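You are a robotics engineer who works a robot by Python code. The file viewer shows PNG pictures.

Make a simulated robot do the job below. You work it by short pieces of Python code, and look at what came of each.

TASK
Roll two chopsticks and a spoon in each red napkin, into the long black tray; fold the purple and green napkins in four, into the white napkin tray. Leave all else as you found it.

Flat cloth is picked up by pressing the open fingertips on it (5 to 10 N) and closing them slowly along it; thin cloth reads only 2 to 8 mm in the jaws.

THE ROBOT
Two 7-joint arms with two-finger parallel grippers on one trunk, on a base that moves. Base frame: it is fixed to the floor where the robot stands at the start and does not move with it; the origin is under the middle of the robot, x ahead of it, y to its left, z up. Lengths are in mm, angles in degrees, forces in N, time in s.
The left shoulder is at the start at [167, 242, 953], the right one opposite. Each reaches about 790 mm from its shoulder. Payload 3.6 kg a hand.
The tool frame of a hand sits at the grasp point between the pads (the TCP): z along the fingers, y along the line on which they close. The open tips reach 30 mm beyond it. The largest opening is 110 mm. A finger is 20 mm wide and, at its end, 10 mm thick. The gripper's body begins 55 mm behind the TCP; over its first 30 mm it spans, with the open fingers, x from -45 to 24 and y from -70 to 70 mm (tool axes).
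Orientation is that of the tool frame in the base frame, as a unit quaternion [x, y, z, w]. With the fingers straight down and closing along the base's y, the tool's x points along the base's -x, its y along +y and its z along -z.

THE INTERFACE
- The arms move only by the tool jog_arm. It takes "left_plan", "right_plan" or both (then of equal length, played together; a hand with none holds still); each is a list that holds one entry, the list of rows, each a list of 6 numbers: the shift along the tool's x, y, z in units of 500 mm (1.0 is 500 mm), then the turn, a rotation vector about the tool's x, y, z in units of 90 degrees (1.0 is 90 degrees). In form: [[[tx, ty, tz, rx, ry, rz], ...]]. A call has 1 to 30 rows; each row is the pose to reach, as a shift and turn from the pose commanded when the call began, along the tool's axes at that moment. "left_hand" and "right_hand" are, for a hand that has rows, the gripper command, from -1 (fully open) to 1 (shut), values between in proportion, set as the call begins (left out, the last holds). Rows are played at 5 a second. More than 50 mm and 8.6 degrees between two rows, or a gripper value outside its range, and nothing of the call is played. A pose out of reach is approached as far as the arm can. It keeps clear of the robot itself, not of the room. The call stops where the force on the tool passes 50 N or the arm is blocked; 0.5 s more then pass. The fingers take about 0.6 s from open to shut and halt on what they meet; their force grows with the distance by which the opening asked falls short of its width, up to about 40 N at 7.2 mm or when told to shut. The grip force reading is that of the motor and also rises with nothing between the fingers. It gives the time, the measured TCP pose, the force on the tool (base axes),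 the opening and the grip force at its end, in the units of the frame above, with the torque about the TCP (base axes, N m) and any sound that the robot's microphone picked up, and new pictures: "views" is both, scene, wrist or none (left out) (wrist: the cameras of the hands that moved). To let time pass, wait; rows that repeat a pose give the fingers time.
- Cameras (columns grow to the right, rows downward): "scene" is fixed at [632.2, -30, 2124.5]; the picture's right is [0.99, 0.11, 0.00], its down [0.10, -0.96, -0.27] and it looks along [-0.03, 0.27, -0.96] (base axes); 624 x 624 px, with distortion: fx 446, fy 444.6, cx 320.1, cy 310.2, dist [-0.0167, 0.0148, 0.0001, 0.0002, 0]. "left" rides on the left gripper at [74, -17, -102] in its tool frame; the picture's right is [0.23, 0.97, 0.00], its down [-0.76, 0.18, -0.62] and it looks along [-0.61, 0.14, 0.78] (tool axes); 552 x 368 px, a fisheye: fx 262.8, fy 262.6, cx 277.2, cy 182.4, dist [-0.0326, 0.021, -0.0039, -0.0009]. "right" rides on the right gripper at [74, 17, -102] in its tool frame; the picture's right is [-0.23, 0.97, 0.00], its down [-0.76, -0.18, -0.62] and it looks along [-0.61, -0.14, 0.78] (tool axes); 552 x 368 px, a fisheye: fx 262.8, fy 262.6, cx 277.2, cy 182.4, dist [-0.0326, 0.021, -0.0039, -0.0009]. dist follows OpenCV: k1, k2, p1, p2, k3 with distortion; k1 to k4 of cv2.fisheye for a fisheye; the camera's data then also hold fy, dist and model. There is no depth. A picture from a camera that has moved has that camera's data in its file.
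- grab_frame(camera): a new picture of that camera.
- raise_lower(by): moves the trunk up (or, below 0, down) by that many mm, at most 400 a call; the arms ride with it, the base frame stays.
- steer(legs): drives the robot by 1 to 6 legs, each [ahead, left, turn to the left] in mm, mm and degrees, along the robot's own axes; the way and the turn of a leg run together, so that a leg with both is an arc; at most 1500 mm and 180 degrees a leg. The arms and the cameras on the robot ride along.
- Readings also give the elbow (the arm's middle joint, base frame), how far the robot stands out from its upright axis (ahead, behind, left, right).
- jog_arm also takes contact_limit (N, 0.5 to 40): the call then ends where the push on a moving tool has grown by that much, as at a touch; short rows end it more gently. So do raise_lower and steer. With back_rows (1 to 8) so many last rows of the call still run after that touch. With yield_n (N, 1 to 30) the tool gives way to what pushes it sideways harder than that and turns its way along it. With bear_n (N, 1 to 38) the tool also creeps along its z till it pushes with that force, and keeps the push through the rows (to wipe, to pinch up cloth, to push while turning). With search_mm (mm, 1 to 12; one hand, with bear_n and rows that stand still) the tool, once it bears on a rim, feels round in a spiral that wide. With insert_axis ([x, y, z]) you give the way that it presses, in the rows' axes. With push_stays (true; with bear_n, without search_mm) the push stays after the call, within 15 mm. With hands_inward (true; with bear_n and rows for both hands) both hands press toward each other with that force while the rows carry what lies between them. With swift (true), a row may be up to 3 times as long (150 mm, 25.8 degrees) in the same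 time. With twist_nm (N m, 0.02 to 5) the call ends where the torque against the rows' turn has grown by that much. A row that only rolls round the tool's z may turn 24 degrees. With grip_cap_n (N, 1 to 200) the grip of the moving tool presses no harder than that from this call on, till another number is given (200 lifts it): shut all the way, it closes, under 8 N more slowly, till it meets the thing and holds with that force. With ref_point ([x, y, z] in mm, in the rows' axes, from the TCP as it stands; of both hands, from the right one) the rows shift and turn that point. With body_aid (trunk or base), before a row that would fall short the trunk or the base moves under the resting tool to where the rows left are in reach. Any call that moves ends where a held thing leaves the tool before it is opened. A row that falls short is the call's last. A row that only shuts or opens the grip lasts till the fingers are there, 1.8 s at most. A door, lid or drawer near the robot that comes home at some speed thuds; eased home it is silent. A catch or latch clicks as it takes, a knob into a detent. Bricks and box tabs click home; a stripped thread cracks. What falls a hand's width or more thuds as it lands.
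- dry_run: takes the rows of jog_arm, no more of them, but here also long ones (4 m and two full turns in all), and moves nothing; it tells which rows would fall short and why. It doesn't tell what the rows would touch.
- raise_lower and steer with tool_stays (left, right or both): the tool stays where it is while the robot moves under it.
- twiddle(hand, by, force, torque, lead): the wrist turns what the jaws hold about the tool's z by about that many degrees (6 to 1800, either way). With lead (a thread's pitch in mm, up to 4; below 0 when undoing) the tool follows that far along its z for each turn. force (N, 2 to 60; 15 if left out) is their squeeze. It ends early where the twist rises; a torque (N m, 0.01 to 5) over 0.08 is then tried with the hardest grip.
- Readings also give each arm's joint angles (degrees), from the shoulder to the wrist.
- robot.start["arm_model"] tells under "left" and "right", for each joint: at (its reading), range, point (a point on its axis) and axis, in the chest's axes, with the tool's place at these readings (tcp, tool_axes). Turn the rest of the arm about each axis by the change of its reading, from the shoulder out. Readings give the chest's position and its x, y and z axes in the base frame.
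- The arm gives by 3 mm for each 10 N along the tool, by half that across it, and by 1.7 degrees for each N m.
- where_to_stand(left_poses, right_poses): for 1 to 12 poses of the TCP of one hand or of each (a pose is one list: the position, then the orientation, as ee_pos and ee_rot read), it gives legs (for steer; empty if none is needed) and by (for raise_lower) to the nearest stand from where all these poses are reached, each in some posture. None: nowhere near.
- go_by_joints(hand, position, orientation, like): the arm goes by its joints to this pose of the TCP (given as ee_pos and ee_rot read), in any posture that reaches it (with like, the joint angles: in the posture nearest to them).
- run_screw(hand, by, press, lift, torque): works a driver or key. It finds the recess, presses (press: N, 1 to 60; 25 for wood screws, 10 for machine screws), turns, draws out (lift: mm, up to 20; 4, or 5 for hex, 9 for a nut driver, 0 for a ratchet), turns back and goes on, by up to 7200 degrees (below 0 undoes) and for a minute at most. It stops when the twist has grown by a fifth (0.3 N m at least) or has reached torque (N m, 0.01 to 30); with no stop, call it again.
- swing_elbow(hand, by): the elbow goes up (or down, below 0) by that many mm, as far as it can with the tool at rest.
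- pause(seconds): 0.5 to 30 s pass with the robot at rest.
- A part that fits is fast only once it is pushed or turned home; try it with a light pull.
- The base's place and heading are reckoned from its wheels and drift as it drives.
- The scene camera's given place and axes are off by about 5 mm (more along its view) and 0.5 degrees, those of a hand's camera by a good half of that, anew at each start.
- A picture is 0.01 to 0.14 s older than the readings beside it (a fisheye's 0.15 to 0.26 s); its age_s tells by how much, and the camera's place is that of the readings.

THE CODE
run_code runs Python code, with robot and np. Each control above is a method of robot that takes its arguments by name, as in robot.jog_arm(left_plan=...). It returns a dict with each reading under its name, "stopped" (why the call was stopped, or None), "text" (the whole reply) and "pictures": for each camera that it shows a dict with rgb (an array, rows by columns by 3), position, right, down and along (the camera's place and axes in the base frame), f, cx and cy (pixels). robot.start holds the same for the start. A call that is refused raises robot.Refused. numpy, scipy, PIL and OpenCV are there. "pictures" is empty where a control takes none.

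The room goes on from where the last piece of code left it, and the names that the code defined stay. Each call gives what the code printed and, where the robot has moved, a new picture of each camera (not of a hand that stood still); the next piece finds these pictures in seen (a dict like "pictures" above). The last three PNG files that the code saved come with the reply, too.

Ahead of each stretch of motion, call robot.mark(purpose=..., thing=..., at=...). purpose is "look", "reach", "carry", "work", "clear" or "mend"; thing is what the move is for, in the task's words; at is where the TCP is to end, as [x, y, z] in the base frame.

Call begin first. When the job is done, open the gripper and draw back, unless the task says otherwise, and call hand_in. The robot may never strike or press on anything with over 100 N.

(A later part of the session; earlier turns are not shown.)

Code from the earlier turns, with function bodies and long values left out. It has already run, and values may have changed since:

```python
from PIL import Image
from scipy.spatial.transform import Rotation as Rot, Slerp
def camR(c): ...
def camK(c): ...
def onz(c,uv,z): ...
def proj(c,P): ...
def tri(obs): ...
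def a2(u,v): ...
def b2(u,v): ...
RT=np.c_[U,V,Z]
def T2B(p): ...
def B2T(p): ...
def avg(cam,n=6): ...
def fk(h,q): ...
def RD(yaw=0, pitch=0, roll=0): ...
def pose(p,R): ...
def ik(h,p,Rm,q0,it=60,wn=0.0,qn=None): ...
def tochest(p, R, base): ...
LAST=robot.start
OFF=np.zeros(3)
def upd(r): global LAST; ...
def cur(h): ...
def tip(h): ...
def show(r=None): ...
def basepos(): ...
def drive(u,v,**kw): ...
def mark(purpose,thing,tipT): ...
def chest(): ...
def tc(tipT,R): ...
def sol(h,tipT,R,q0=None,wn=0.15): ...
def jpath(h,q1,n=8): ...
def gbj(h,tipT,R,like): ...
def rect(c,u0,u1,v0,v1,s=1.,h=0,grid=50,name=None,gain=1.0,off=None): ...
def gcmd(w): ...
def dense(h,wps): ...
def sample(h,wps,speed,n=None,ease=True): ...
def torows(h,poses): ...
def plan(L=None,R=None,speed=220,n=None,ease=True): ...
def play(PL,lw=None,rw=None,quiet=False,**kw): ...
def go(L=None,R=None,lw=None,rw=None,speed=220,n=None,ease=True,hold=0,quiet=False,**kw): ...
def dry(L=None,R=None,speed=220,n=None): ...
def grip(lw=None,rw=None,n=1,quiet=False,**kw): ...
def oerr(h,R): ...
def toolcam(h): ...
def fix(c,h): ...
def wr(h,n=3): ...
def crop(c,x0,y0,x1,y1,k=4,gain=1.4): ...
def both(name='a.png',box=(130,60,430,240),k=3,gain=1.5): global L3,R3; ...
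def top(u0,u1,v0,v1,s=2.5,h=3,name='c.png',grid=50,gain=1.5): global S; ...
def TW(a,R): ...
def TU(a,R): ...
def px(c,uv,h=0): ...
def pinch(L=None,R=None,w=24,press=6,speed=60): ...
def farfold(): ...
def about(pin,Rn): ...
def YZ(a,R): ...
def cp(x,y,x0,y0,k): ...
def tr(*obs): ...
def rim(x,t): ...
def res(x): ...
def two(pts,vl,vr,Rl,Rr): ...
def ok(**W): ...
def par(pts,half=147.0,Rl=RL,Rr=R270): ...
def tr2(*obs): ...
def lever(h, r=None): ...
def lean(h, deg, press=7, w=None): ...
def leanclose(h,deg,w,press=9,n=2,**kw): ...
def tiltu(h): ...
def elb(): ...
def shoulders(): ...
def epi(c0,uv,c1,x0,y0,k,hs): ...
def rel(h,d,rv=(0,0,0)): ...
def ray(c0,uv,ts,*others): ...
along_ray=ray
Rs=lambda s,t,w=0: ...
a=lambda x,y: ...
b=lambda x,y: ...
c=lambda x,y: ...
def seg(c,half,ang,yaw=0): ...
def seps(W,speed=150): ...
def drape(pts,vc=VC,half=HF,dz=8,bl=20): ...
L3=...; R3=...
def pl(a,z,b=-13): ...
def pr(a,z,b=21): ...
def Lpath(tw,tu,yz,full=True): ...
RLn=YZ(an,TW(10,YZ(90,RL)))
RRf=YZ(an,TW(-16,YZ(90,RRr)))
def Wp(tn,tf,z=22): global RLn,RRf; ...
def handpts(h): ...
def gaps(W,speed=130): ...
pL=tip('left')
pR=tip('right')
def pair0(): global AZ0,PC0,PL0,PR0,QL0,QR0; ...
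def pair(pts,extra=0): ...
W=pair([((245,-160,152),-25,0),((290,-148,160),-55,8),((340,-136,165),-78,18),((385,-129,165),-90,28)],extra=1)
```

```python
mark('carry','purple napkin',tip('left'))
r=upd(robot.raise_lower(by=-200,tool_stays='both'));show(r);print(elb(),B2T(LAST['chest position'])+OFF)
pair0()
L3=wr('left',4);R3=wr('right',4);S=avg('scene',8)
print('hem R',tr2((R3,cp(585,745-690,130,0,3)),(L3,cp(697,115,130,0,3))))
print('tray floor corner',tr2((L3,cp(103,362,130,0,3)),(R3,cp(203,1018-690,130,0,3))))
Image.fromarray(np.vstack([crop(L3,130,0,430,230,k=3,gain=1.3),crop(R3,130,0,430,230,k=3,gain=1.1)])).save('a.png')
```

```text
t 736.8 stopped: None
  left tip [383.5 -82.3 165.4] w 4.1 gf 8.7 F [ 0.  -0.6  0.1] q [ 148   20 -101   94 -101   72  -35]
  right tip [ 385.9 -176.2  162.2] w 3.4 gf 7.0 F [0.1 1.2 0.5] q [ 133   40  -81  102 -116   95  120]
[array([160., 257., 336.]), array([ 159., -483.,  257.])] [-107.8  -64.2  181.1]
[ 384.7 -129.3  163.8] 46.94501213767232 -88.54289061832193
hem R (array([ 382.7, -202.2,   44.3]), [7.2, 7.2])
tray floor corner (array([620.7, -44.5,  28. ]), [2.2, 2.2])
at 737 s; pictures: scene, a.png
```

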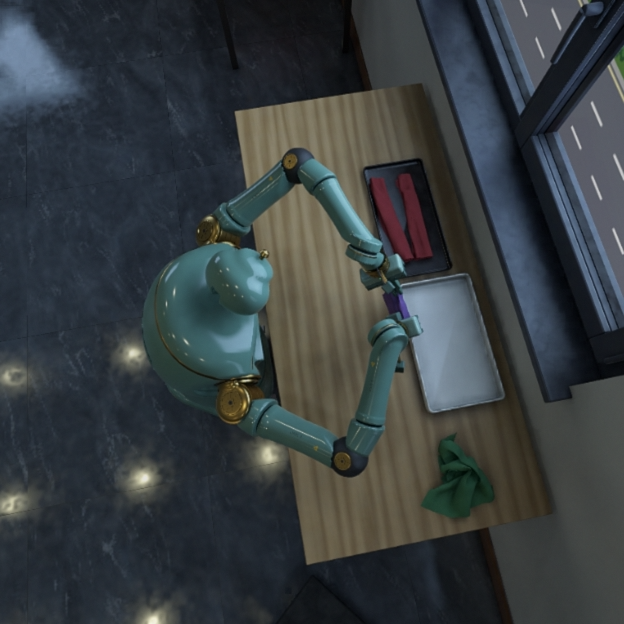

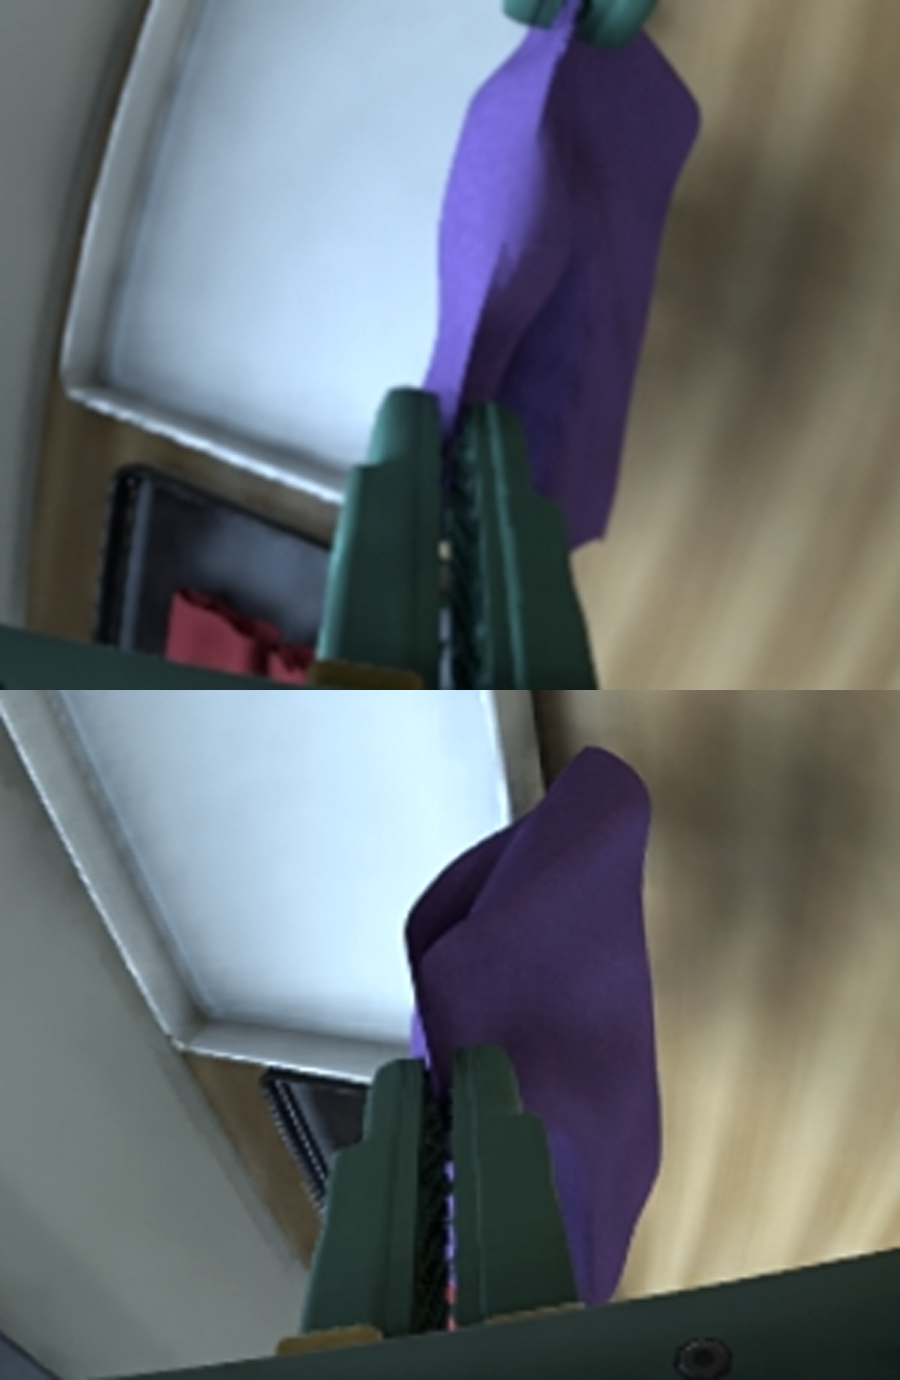

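```python
for h_ in (2,5,8): print(h_,px(L3,cp(103,362,130,0,3),h_),px(R3,cp(203,1018-690,130,0,3),h_))
for u_,t_ in [(600,18),(612,22),(620,26),(628,30)]:
    W=pair([((470,-129,178),-90,8),((560,-129,170),-90,t_-4),((u_,-129,138),-90,t_)],extra=-1)
    print(u_,t_,end=' ');dry(**W)
```

```text
2 [651.4 -38.2   2. ] [651.1 -17.8   2. ]
5 [648.2 -38.9   5. ] [647.2 -21.    5. ]
8 [645.  -39.6   8. ] [643.3 -24.2   8. ]
600 18 7 every row is in reach
612 22 7 every row is in reach
620 26 7 every row is in reach
628 30 7 every row is in reach
at 738 s; pictures: scene
```

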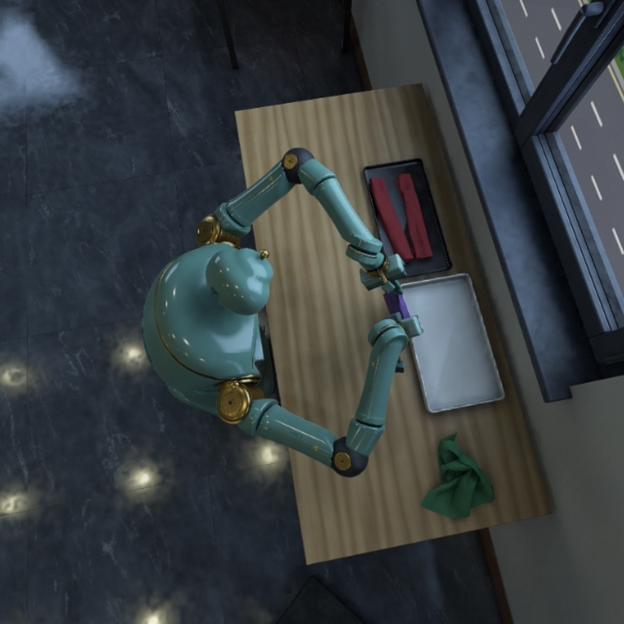

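```python
W=pair([((470,-129,180),-90,8),((560,-129,172),-90,19),((616,-129,142),-90,24)],extra=-1)
mark('carry','purple napkin',W['L'][-1][0]);print(gaps(W))
if ok(**W):
    go(**W,speed=130,hold=3);print(elb())
    both('a.png',box=(130,0,460,230),k=3,gain=1.3)
    top(380,700,-440,60,2.0,h=5,name='c.png',grid=50,gain=1.2)
```

```text
[32, 31, 30, 30, 30, 30, 30, 30, 30, 30, 30]
7 every row is in reach
t 741.9 stopped: None
  left tip [616.4 -85.5 141.1] w 4.1 gf 8.7 F [-0.3 -0.2  0.3] q [ 128    1 -100   41 -105   48  -63]
  right tip [ 616.6 -174.9  141.3] w 3.6 gf 7.4 F [0.9 0.  0.1] q [ 120   20  -78   58 -127   62  105]
[array([211., 151., 239.]), array([ 211., -387.,  208.])]
at 742 s; pictures: scene, right, left, a.png, c.png
```

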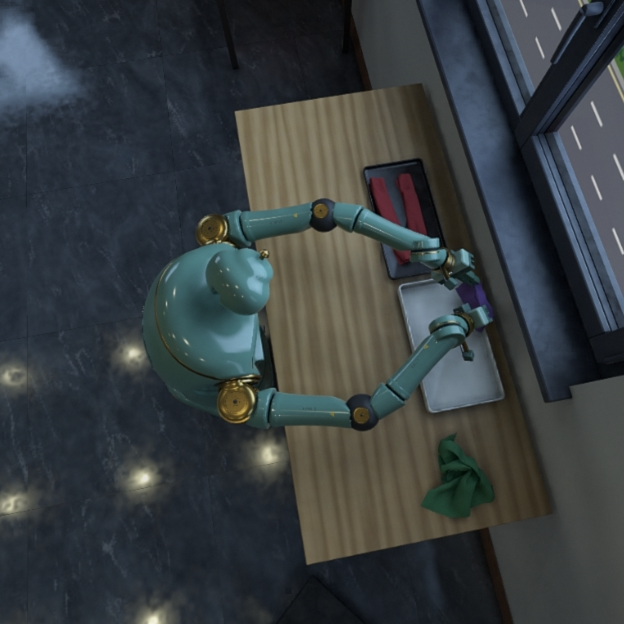

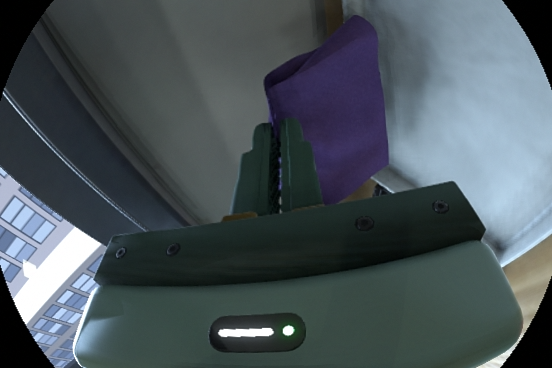

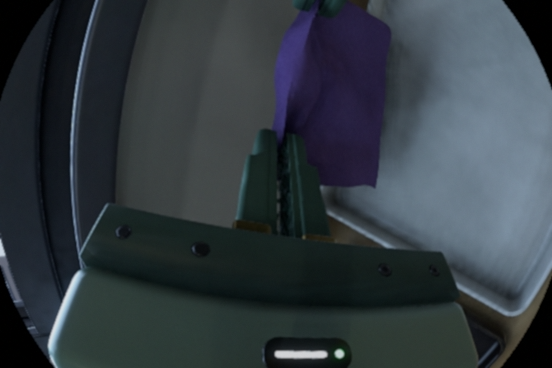

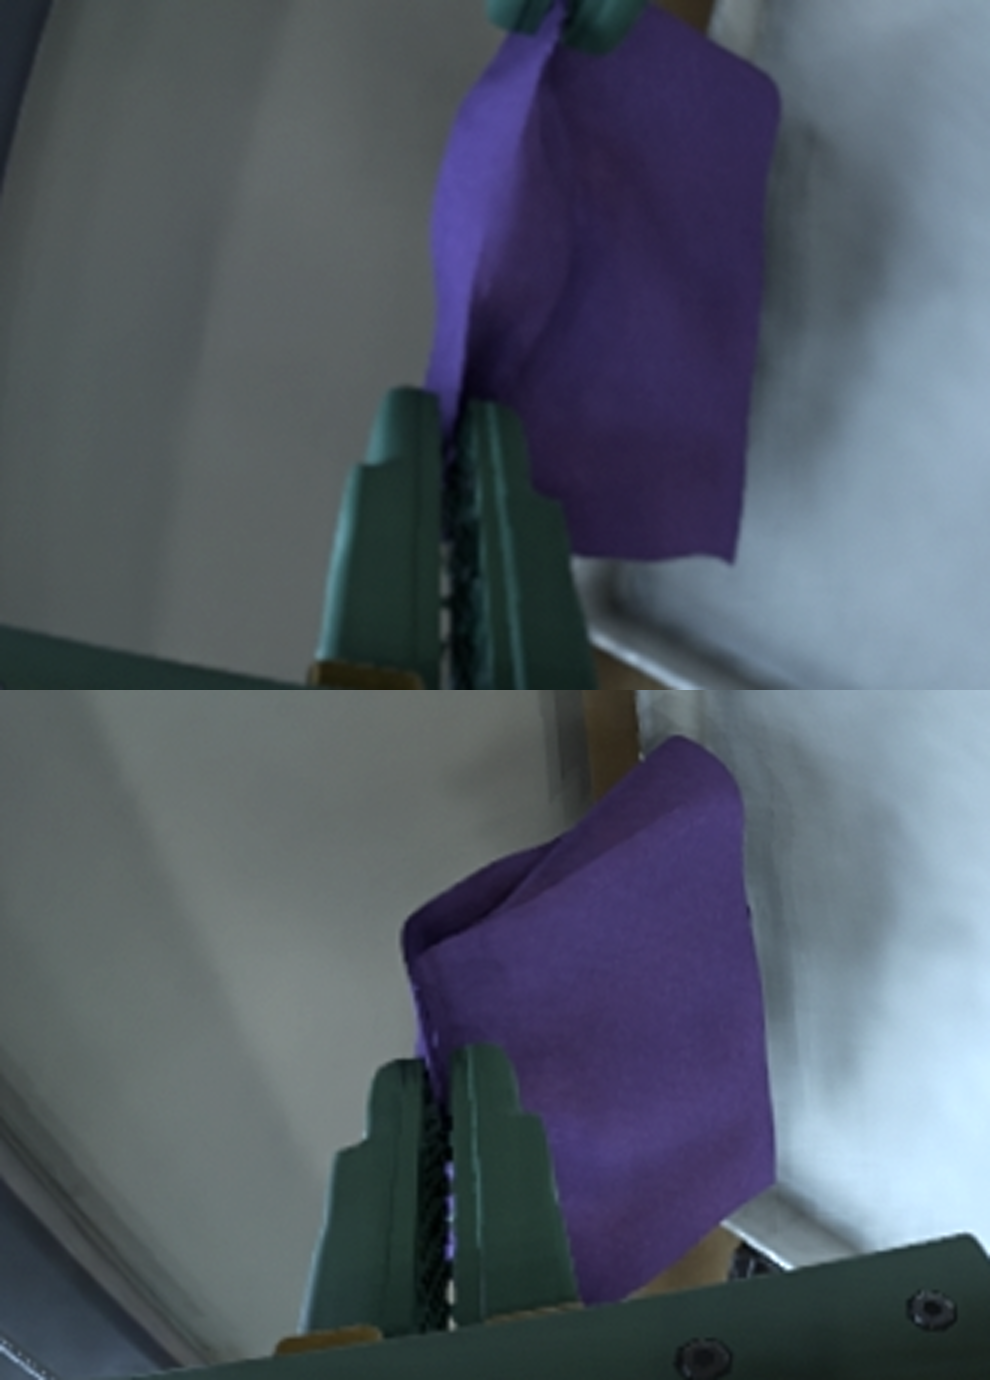

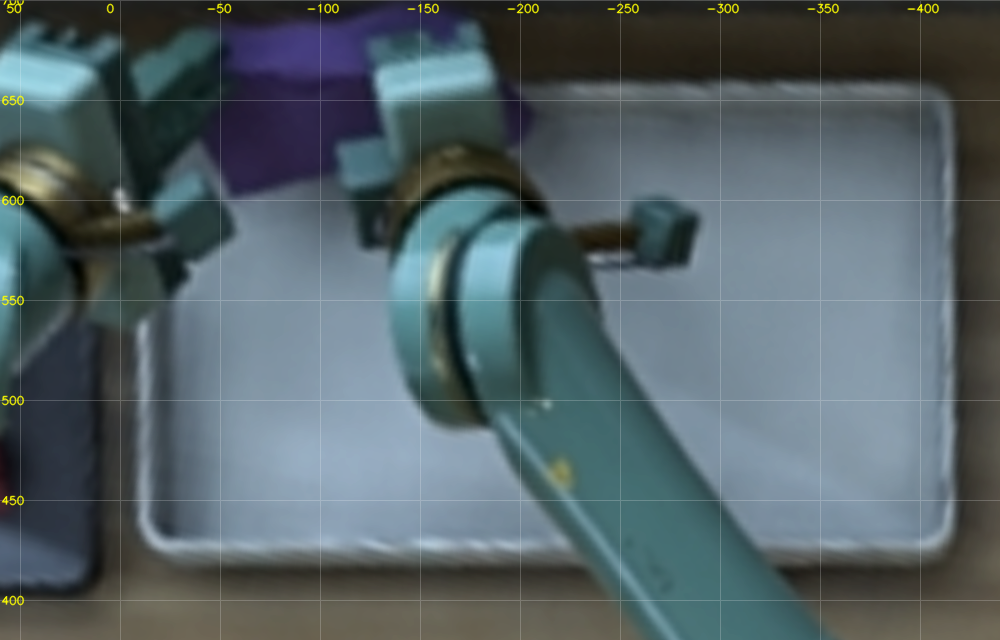

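```python
Image.fromarray(crop(S,440,270,510,340,k=12,gain=2.0)).save('c.png')
sp=lambda u,v,h:(S,np.ravel(proj(S,T2B(np.array([u,v,h],float)))))
a=lambda x,y:(L3,cp(x,y,130,0,3));b=lambda x,y:(R3,cp(x,y-690,130,0,3))
print('near hem left',tr2(a(735,563),b(777,1183),sp(602,-57,5)))
print('near hem right',tr2(a(778,100),b(742,800)),tr2(b(680,737),sp(640,-206,5)))
```

```text
near hem left (array([590.9, -66.6,  38.4]), [2.2, 0.9, 1.4])
near hem right (array([ 614.9, -201. ,   42.9]), [2.1, 2.1]) (array([ 624.4, -214.7,   48.1]), [2.4, 2.4])
at 742 s; pictures: c.png
```

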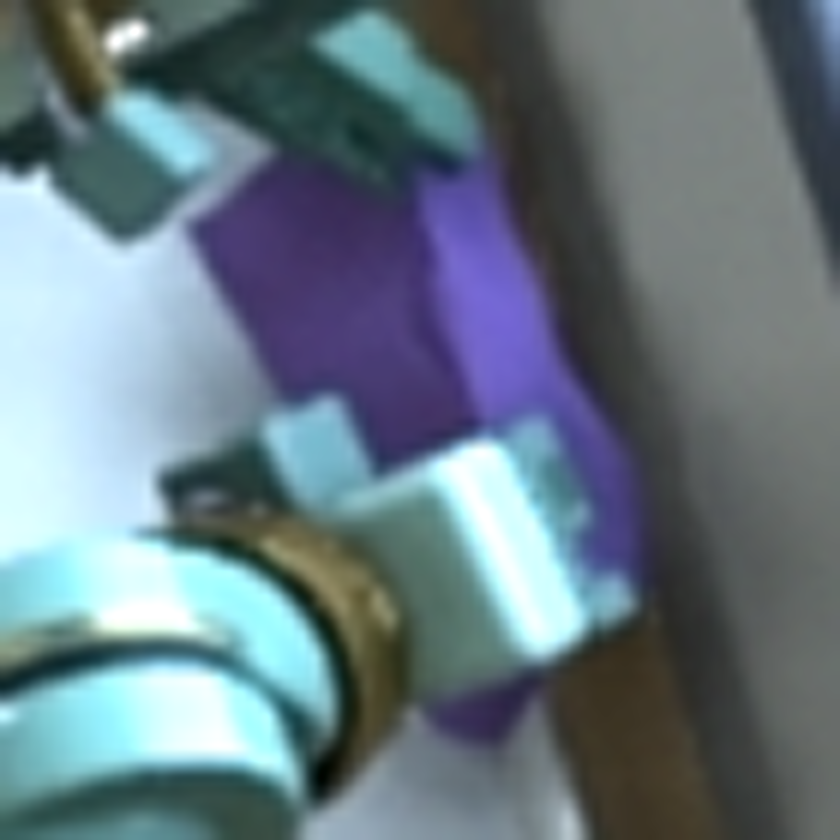

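```python
W=pair([((623,-129,120),-90,26),((617,-129,102),-90,25),((585,-129,98),-90,23),((545,-129,92),-90,20),((518,-129,74),-90,18)],extra=-1)
mark('carry','purple napkin',W['L'][-1][0]);print(min(gaps(W)))
if ok(**W):
    go(**W,speed=70,hold=1);print(elb())
    both('a.png',box=(130,0,460,230),k=3,gain=1.3)
    top(380,700,-440,60,2.0,h=5,name='c.png',grid=50,gain=1.2)
```

```text
29
5 every row is in reach
t 745.2 stopped: None
  left tip [518.8 -81.7  72.6] w 4.1 gf 8.4 F [-0.4 -0.2 -0.1] q [ 132   15 -108   81 -124   49  -28]
  right tip [ 517.4 -174.    74. ] w 3.6 gf 6.8 F [ 0.3 -0.7 -0.5] q [ 116   35  -83   91 -137   69  126]
[array([206., 233., 257.]), array([ 183., -459.,  182.])]
at 745 s; pictures: scene, right, left, a.png, c.png
```

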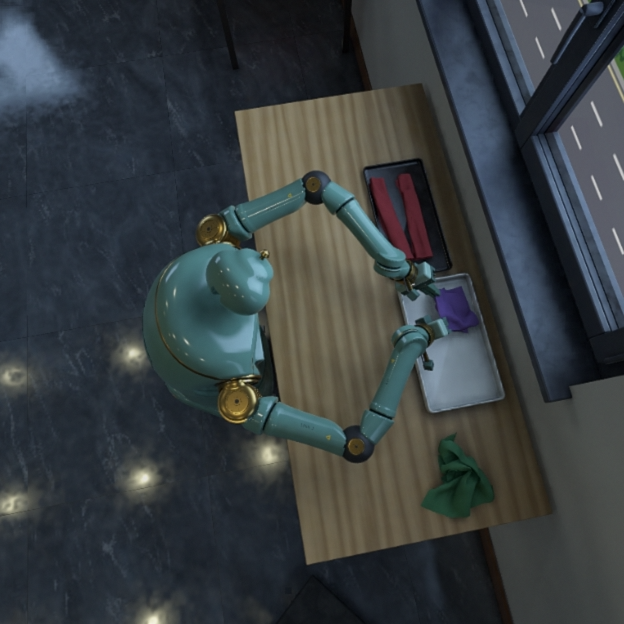

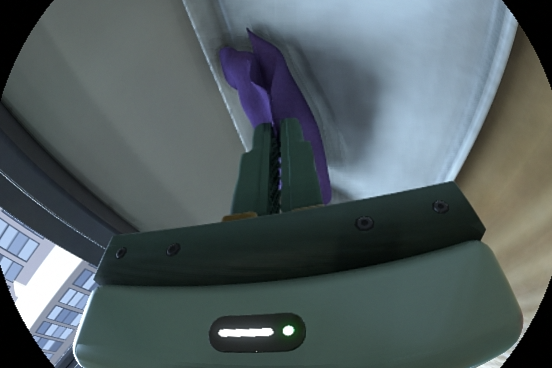

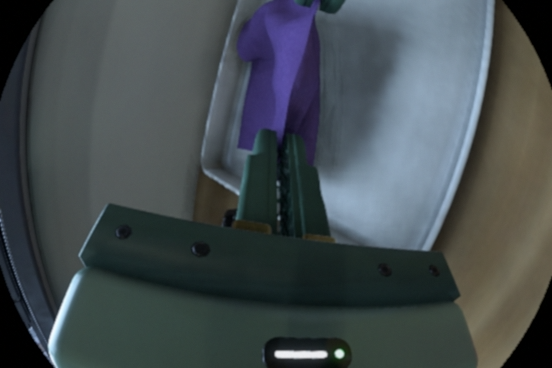

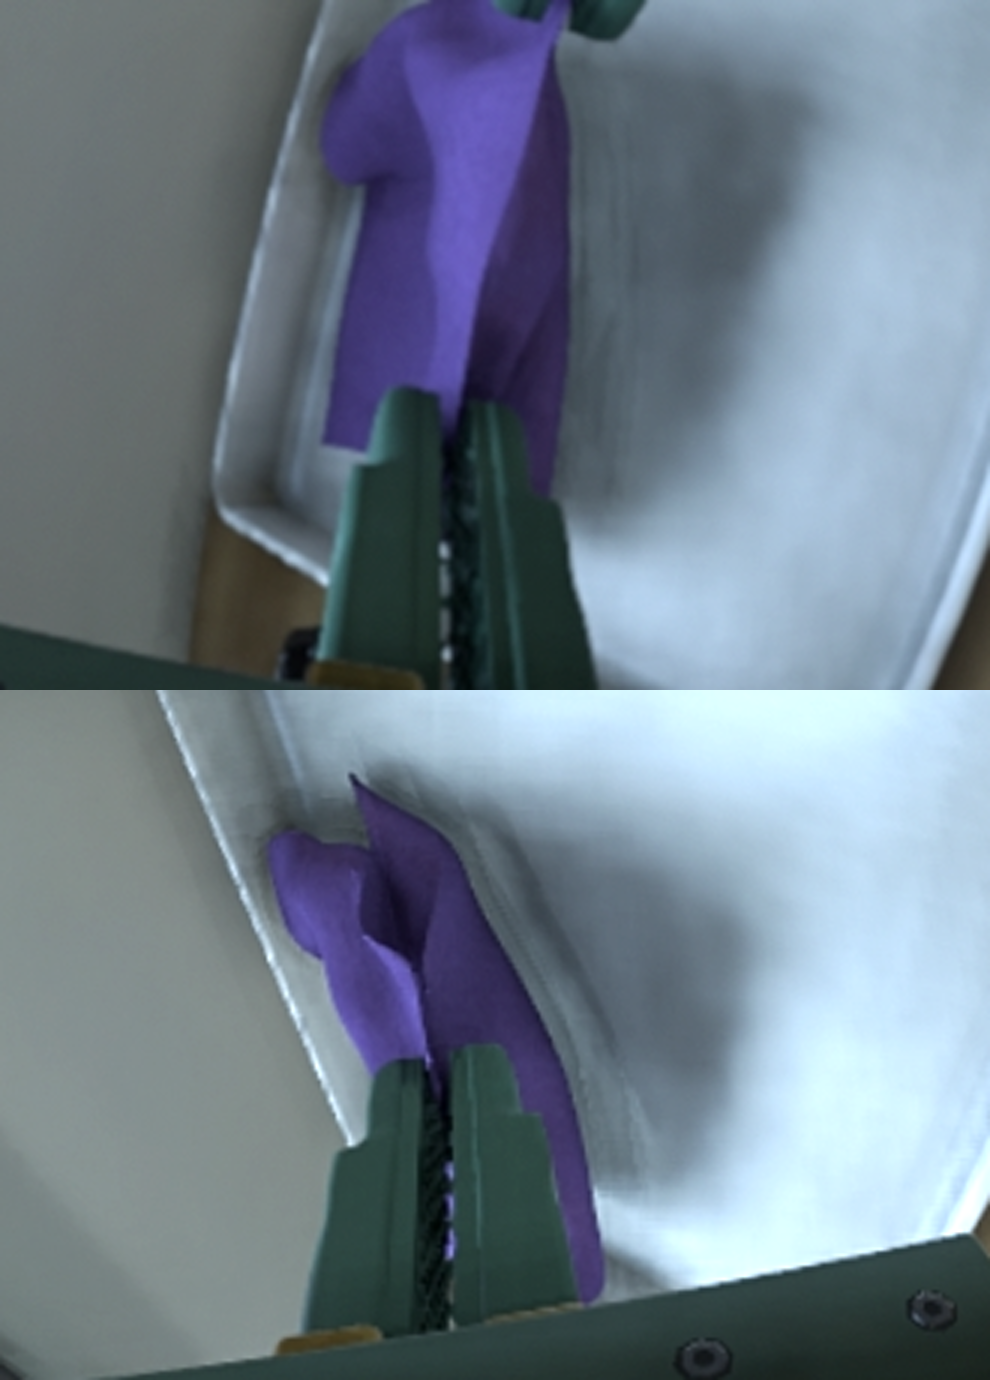

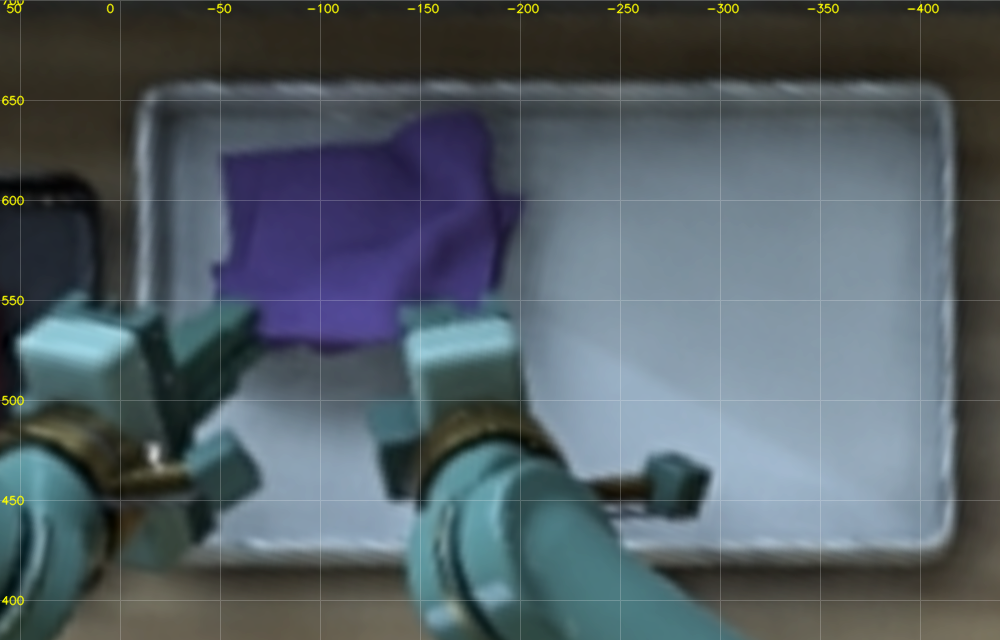

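```python
W=pair([((500,-129,58),-90,17),((486,-129,38),-90,16),((480,-129,22),-90,16)],extra=-0.5)
mark('carry','purple napkin',W['L'][-1][0]);print(min(gaps(W)))
if ok(**W):
    go(**W,speed=60,hold=1);print(elb())
    both('a.png',box=(130,0,460,230),k=3,gain=1.3)
    top(420,670,-260,0,4.0,h=8,name='c.png',grid=50,gain=1.4)
```

```text
30
3 every row is in reach
t 747.2 stopped: None
  left tip [480.5 -80.9  24.6] w 4.2 gf 8.9 F [ 0.1 -1.5  3.4] q [ 130   18 -110   91 -134   51  -17]
  right tip [ 482.1 -175.8   22.8] w 3.4 gf 7.1 F [-0.4  1.3  0.5] q [ 112   39  -86  101 -142   68  134]
[array([205., 244., 240.]), array([ 172., -477.,  163.])]
at 747 s; pictures: scene, right, left, a.png, c.png
```

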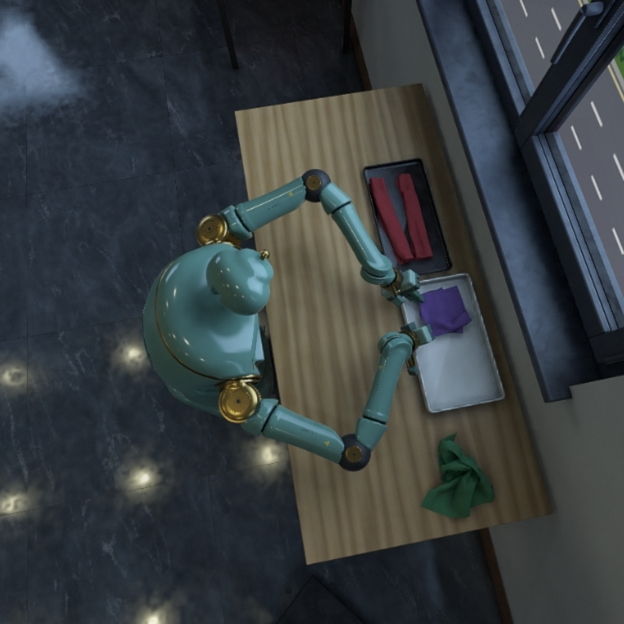

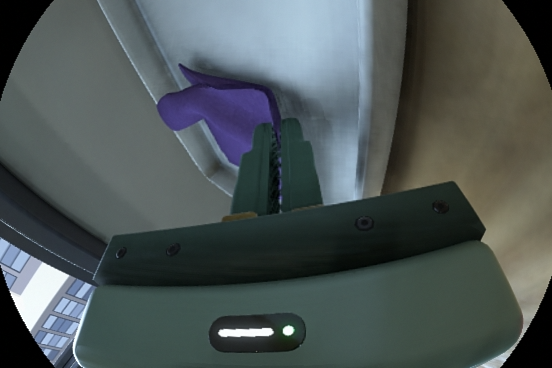

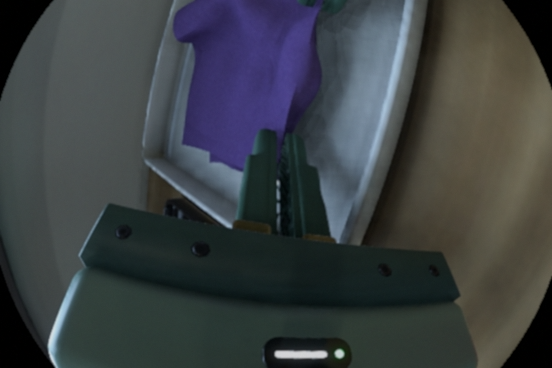

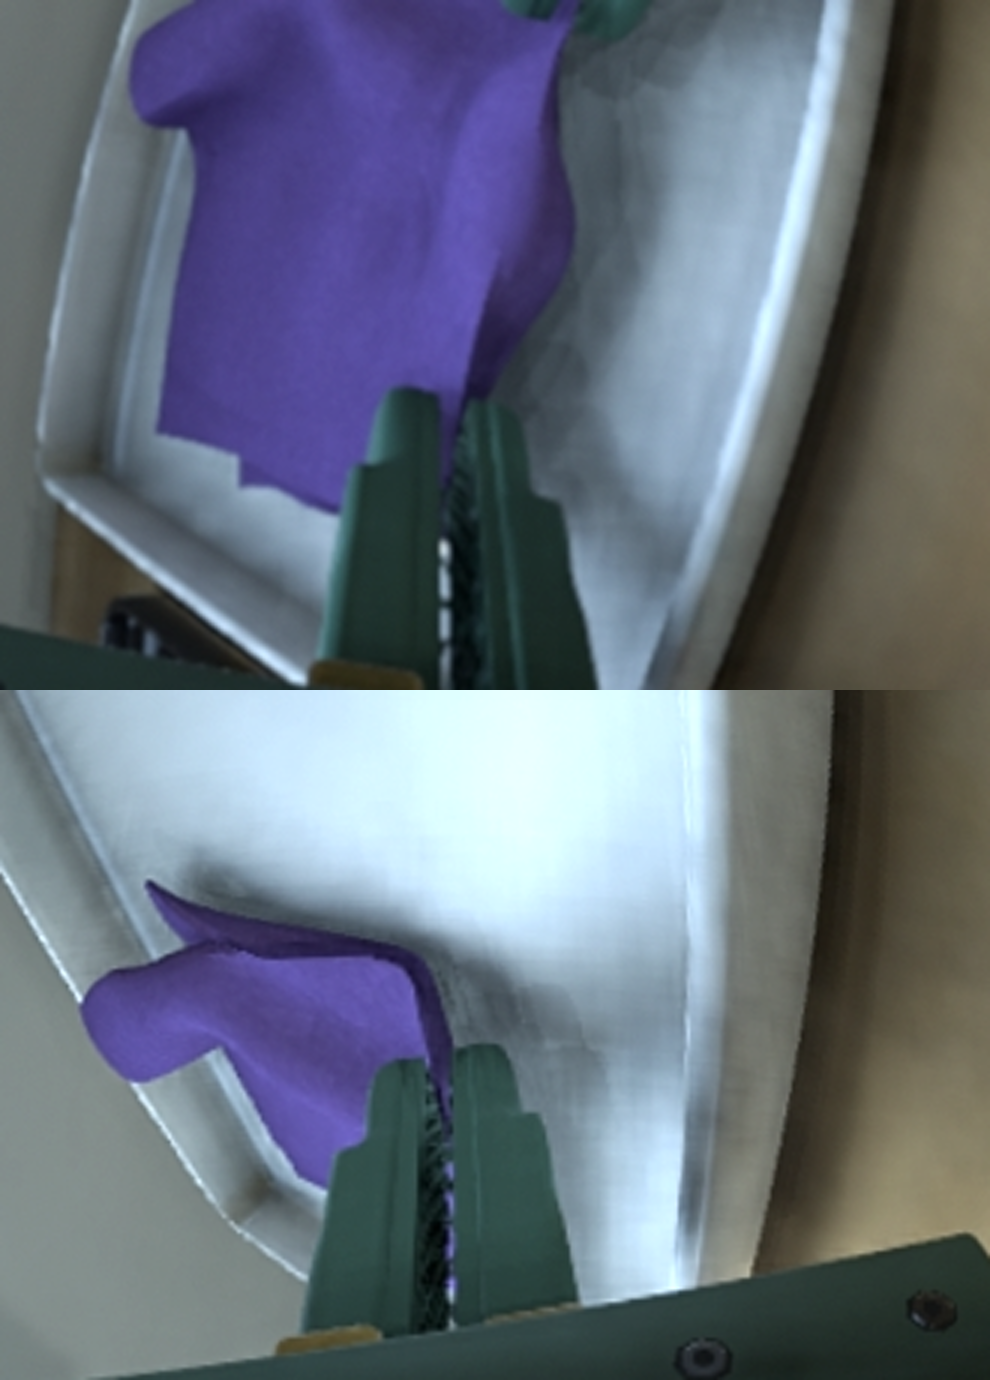

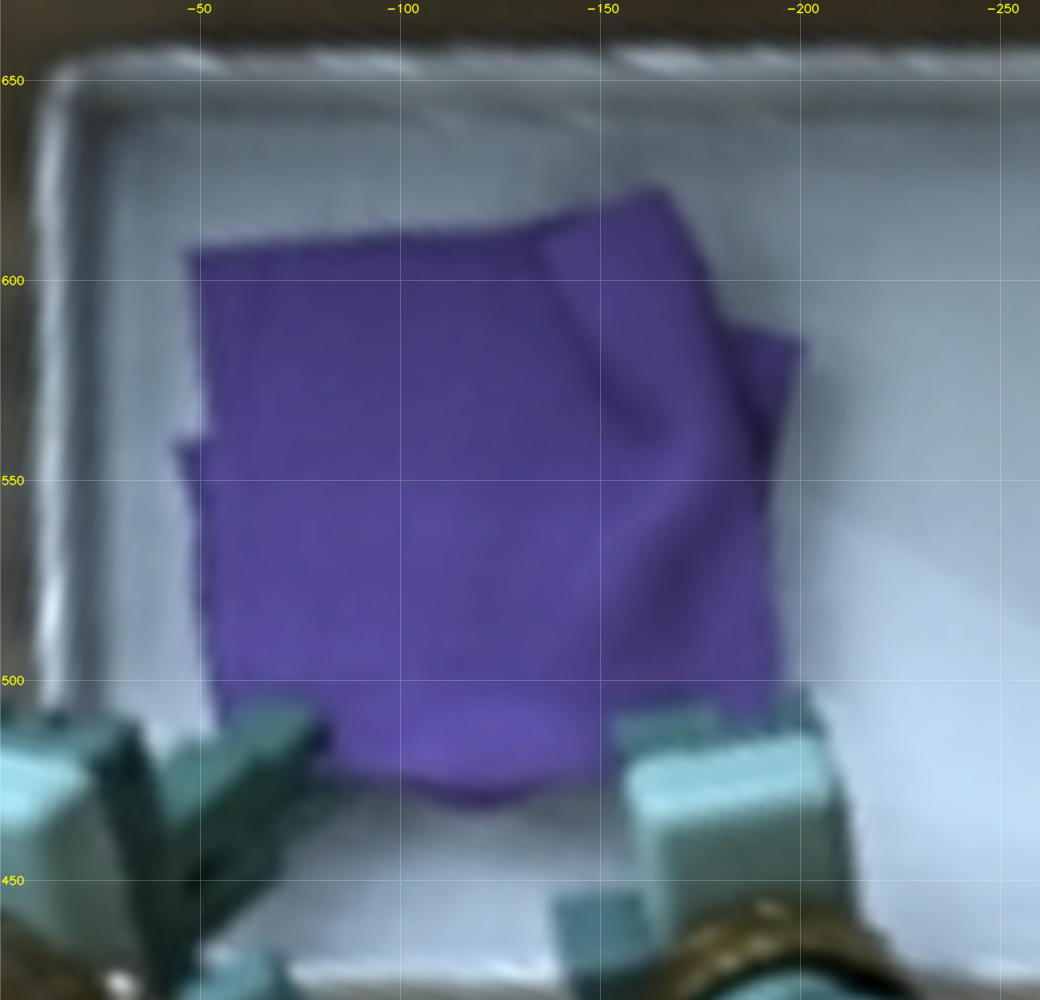

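```python
r=upd(robot.pause(seconds=1));F=np.array(r['left_ft_force'])@RT;T=np.array(r['left_ft_torque'])@RT*1000
Fr=np.array(r['right_ft_force'])@RT
print(F,T,Fr,np.array(r['right_ft_torque'])@RT*1000,'TCP',cur('left')[0],'line pt',cur('left')[0]+np.cross(F,T)/F.dot(F))
L3=wr('left',8);R3=wr('right',8);S=avg('scene',10)
Image.fromarray(crop(L3,165,110,275,190,k=9,gain=2.0)).save('a.png')
Image.fromarray(crop(R3,145,50,305,180,k=6,gain=1.5)).save('b.png')
a=lambda x,y:(L3,cp(x,y,130,0,3));b=lambda x,y:(R3,cp(x,y-690,130,0,3))
print('top left corner',tr2(a(158,432),sp(607,-47,8)))
print('bottom left',tr2(a(240,487),sp(560,-44,8)))
print('bottom right',tr2(b(148,882),sp(584,-201,8)))
print('rim corner',tr2(a(42,470),b(228,1222),sp(652,-16,8)))
```

```text
[ 0.1 -1.6  3.1] [-64.  -74.8 -40. ] [ 0.2  1.2 -0.2] [53.6  4.9 60. ] TCP [460.7 -70.3  44.7] line pt [485.1 -86.5  36. ]
top left corner (array([607.3, -47.9,   7.5]), [1.0, 1.0])
bottom left (array([560.9, -44.3,   5.8]), [0.8, 0.8])
bottom right (array([ 581.8, -203.9,   15.8]), [1.7, 1.7])
rim corner (array([642. , -25.1,  33.3]), [1.1, 0.7, 1.4])
at 748 s; pictures: scene, a.png, b.png
```

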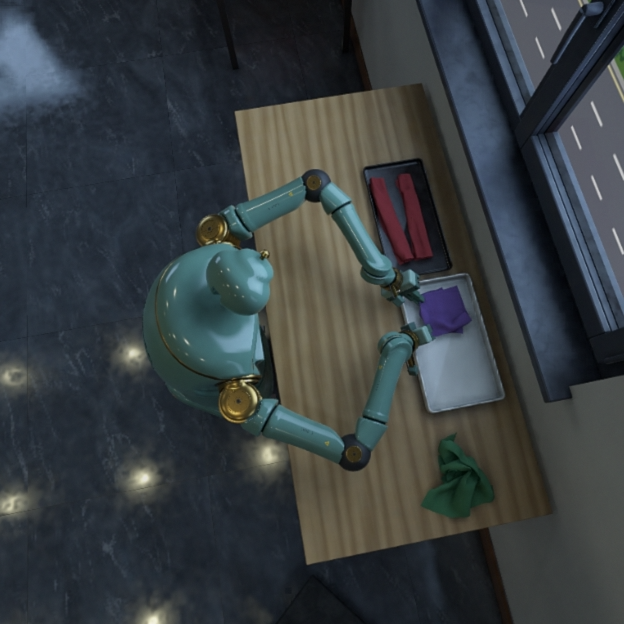

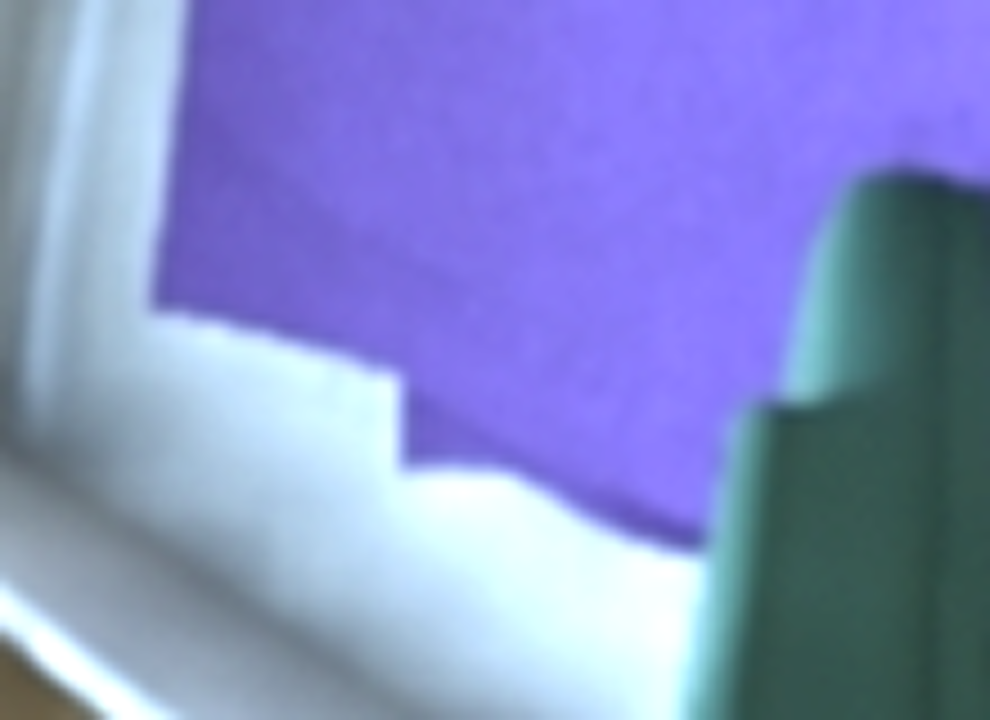

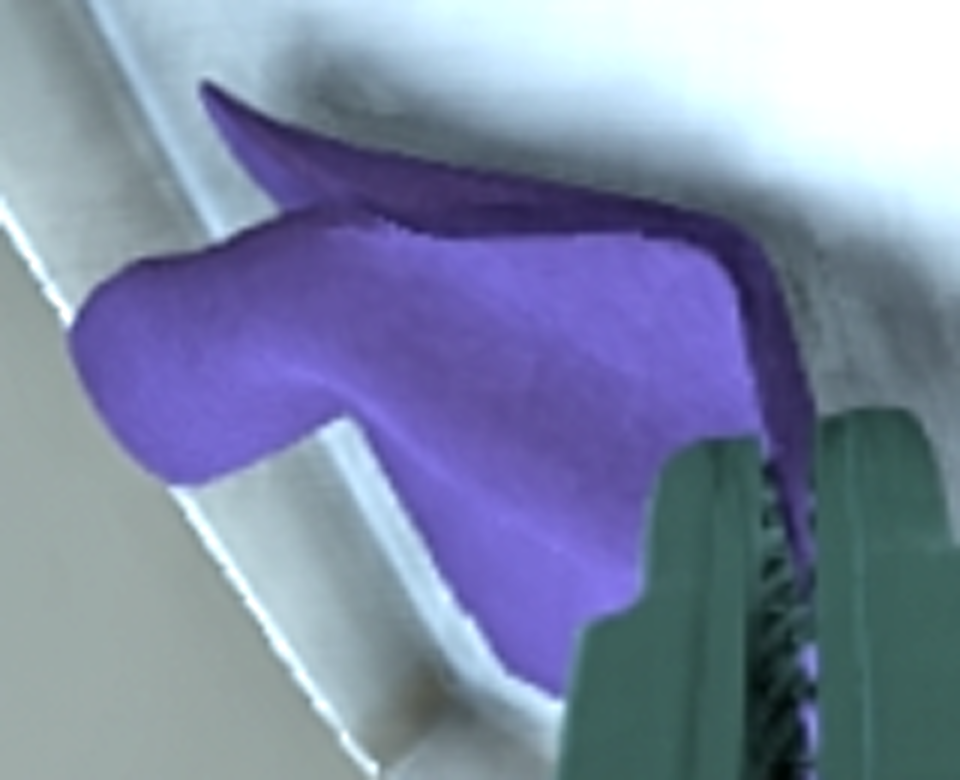

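```python
W=pair([((490,-129,70),-90,14),((485,-129,135),-90,8),((455,-129,176),-90,0),((405,-129,174),-90,-6),((388,-129,148),-90,-8)],extra=-0.5)
mark('mend','purple napkin',W['L'][-1][0]);print(min(gaps(W)))
if ok(**W):
    go(**W,speed=110,hold=3);print(elb())
    both('a.png',box=(130,0,460,230),k=3,gain=1.4)
    S=avg('scene',8);Image.fromarray(crop(S,360,260,440,360,k=9,gain=1.8)).save('c.png')
```

```text
30
7 every row is in reach
t 751.6 stopped: None
  left tip [389.6 -85.7 146.5] w 4.1 gf 8.7 F [-0.5  0.2 -0.1] q [ 145   17 -101   86  -93   76  -45]
  right tip [ 385.7 -176.4  146.7] w 3.7 gf 6.7 F [-0.6  0.6 -0.2] q [ 132   37  -82   96 -113  100  118]
[array([175., 243., 322.]), array([ 164., -471.,  258.])]
at 752 s; pictures: scene, right, left, a.png, c.png
```

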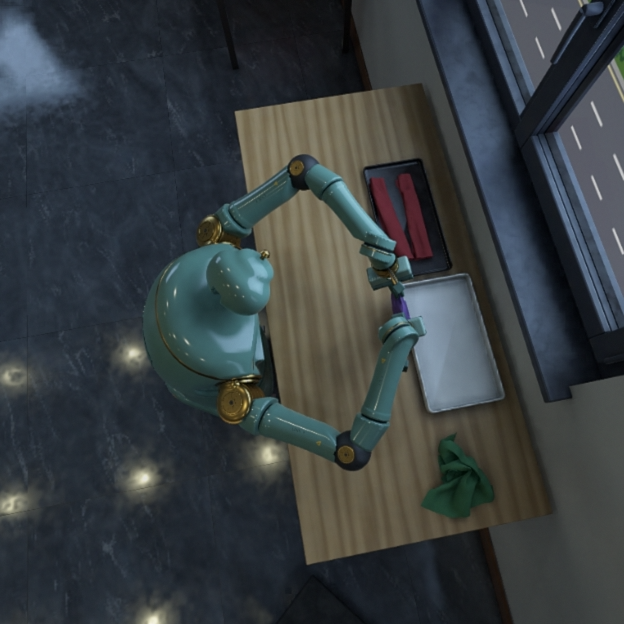

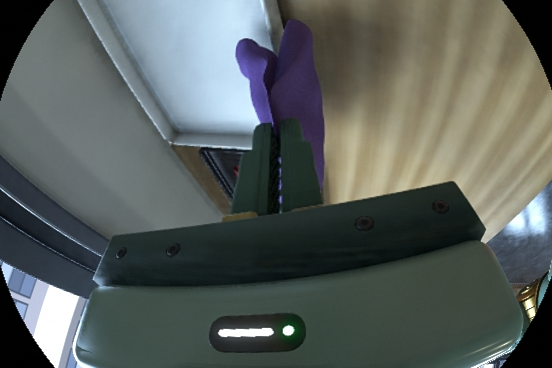

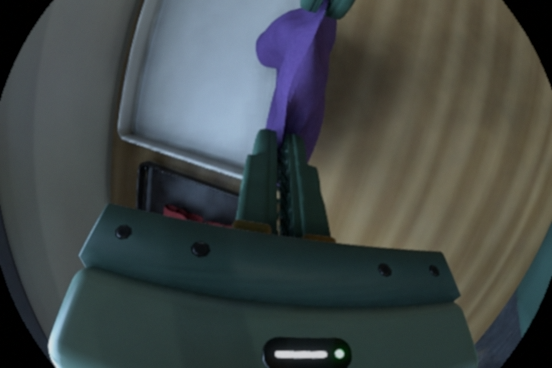

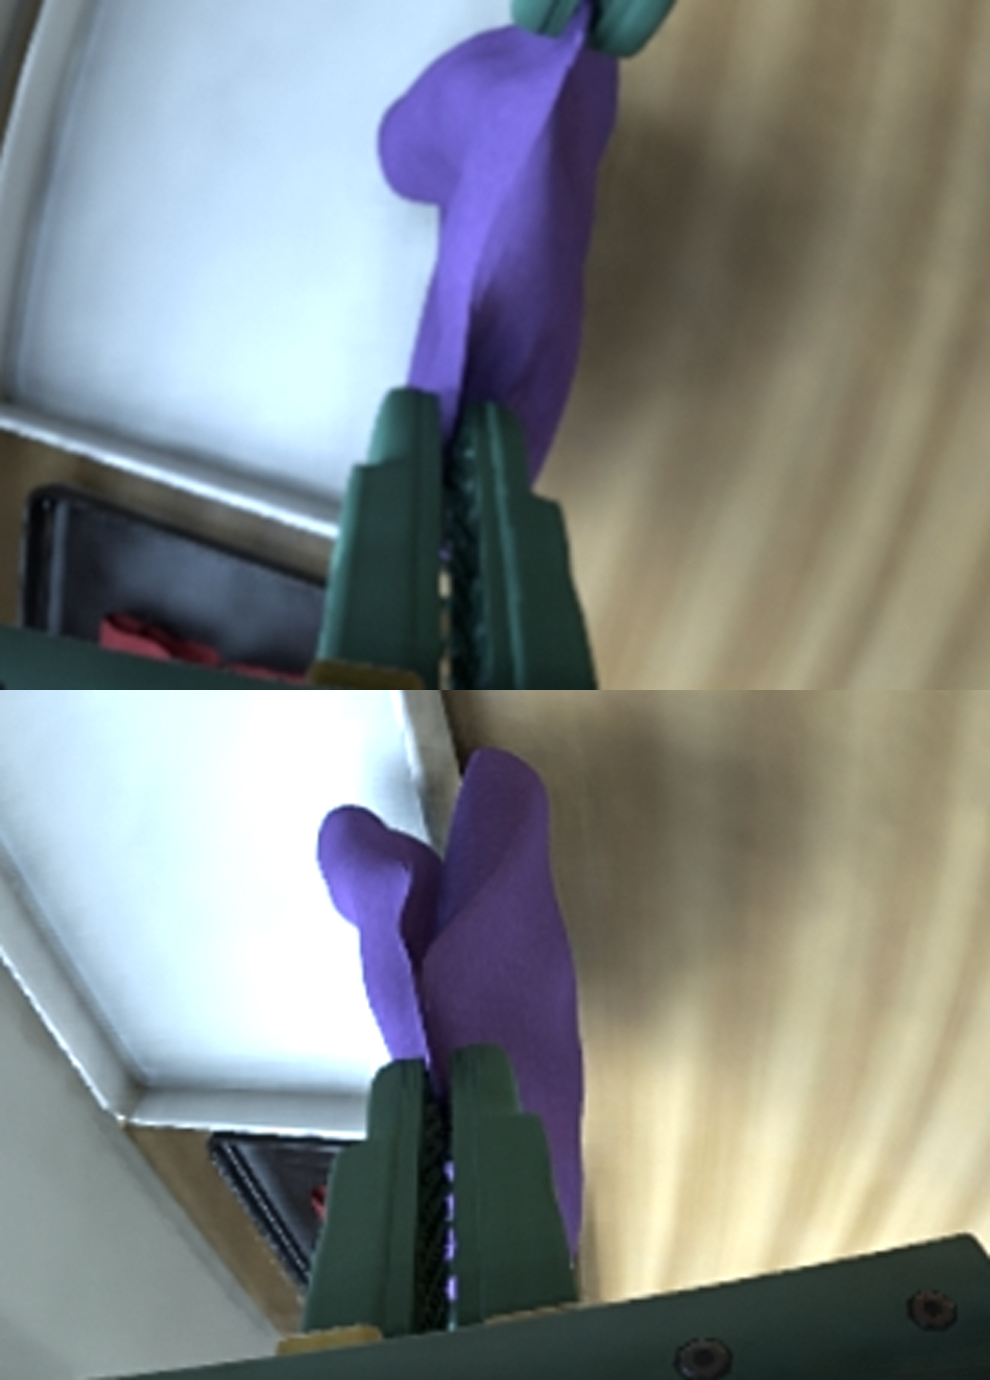

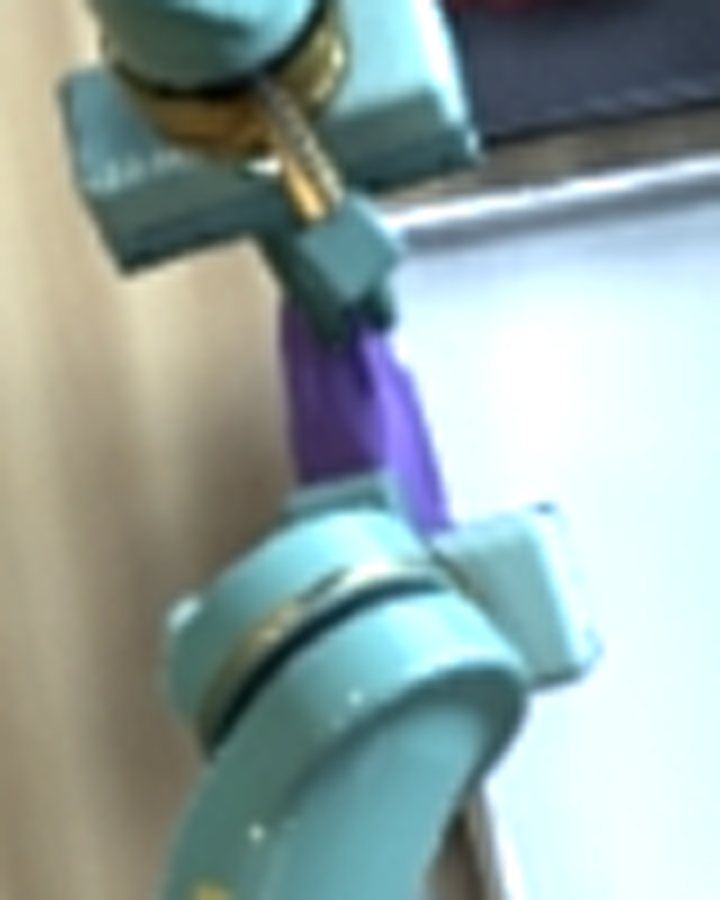

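```python
a=lambda x,y:(L3,cp(x,y,130,0,3));b=lambda x,y:(R3,cp(x,y-690,130,0,3))
print(tr2(a(380,135),b(320,855)),tr2(a(405,195),b(345,915)),tr2(a(438,205),b(358,930)))
print('near half',tr2(a(615,70),b(547,800)))
for p_ in [(380,135),(438,205),(425,340)]:
    print(p_);along_ray(*a(*p_),range(200,300,20),(R3,130,-230,3))
```

```text
(array([ 466.4, -168.2,   26.3]), [1.0, 1.0]) (array([ 453.4, -147.8,   35.6]), [4.4, 4.4]) (array([ 441.7, -146.7,   44.4]), [7.8, 7.8])
near half (array([ 382.7, -197.8,   56.6]), [4.7, 4.7])
(380, 135)
   200 [ 432. -150.  112.] [array([ 332., 1064.])]
   220 [ 439. -154.   94.] [array([ 327., 1009.])]
   240 [ 447. -158.   76.] [array([323., 961.])]
   260 [ 455. -162.   57.] [array([319., 918.])]
   280 [ 462. -166.   39.] [array([317., 880.])]
(438, 205)
   200 [ 416. -136.  103.] [array([ 410., 1081.])]
   220 [ 421. -139.   84.] [array([ 409., 1029.])]
   240 [ 427. -141.   66.] [array([407., 982.])]
   260 [ 433. -144.   47.] [array([406., 941.])]
   280 [ 439. -146.   28.] [array([405., 905.])]
(425, 340)
   200 [ 411. -102.  101.] [array([ 452., 1153.])]
   220 [ 416. -101.   81.] [array([ 453., 1109.])]
   240 [ 422. -100.   62.] [array([ 453., 1069.])]
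   260 [427. -99.  43.] [array([ 453., 1034.])]
   280 [433. -98.  24.] [array([ 453., 1002.])]
at 752 s; pictures: none, as the robot has not moved
```

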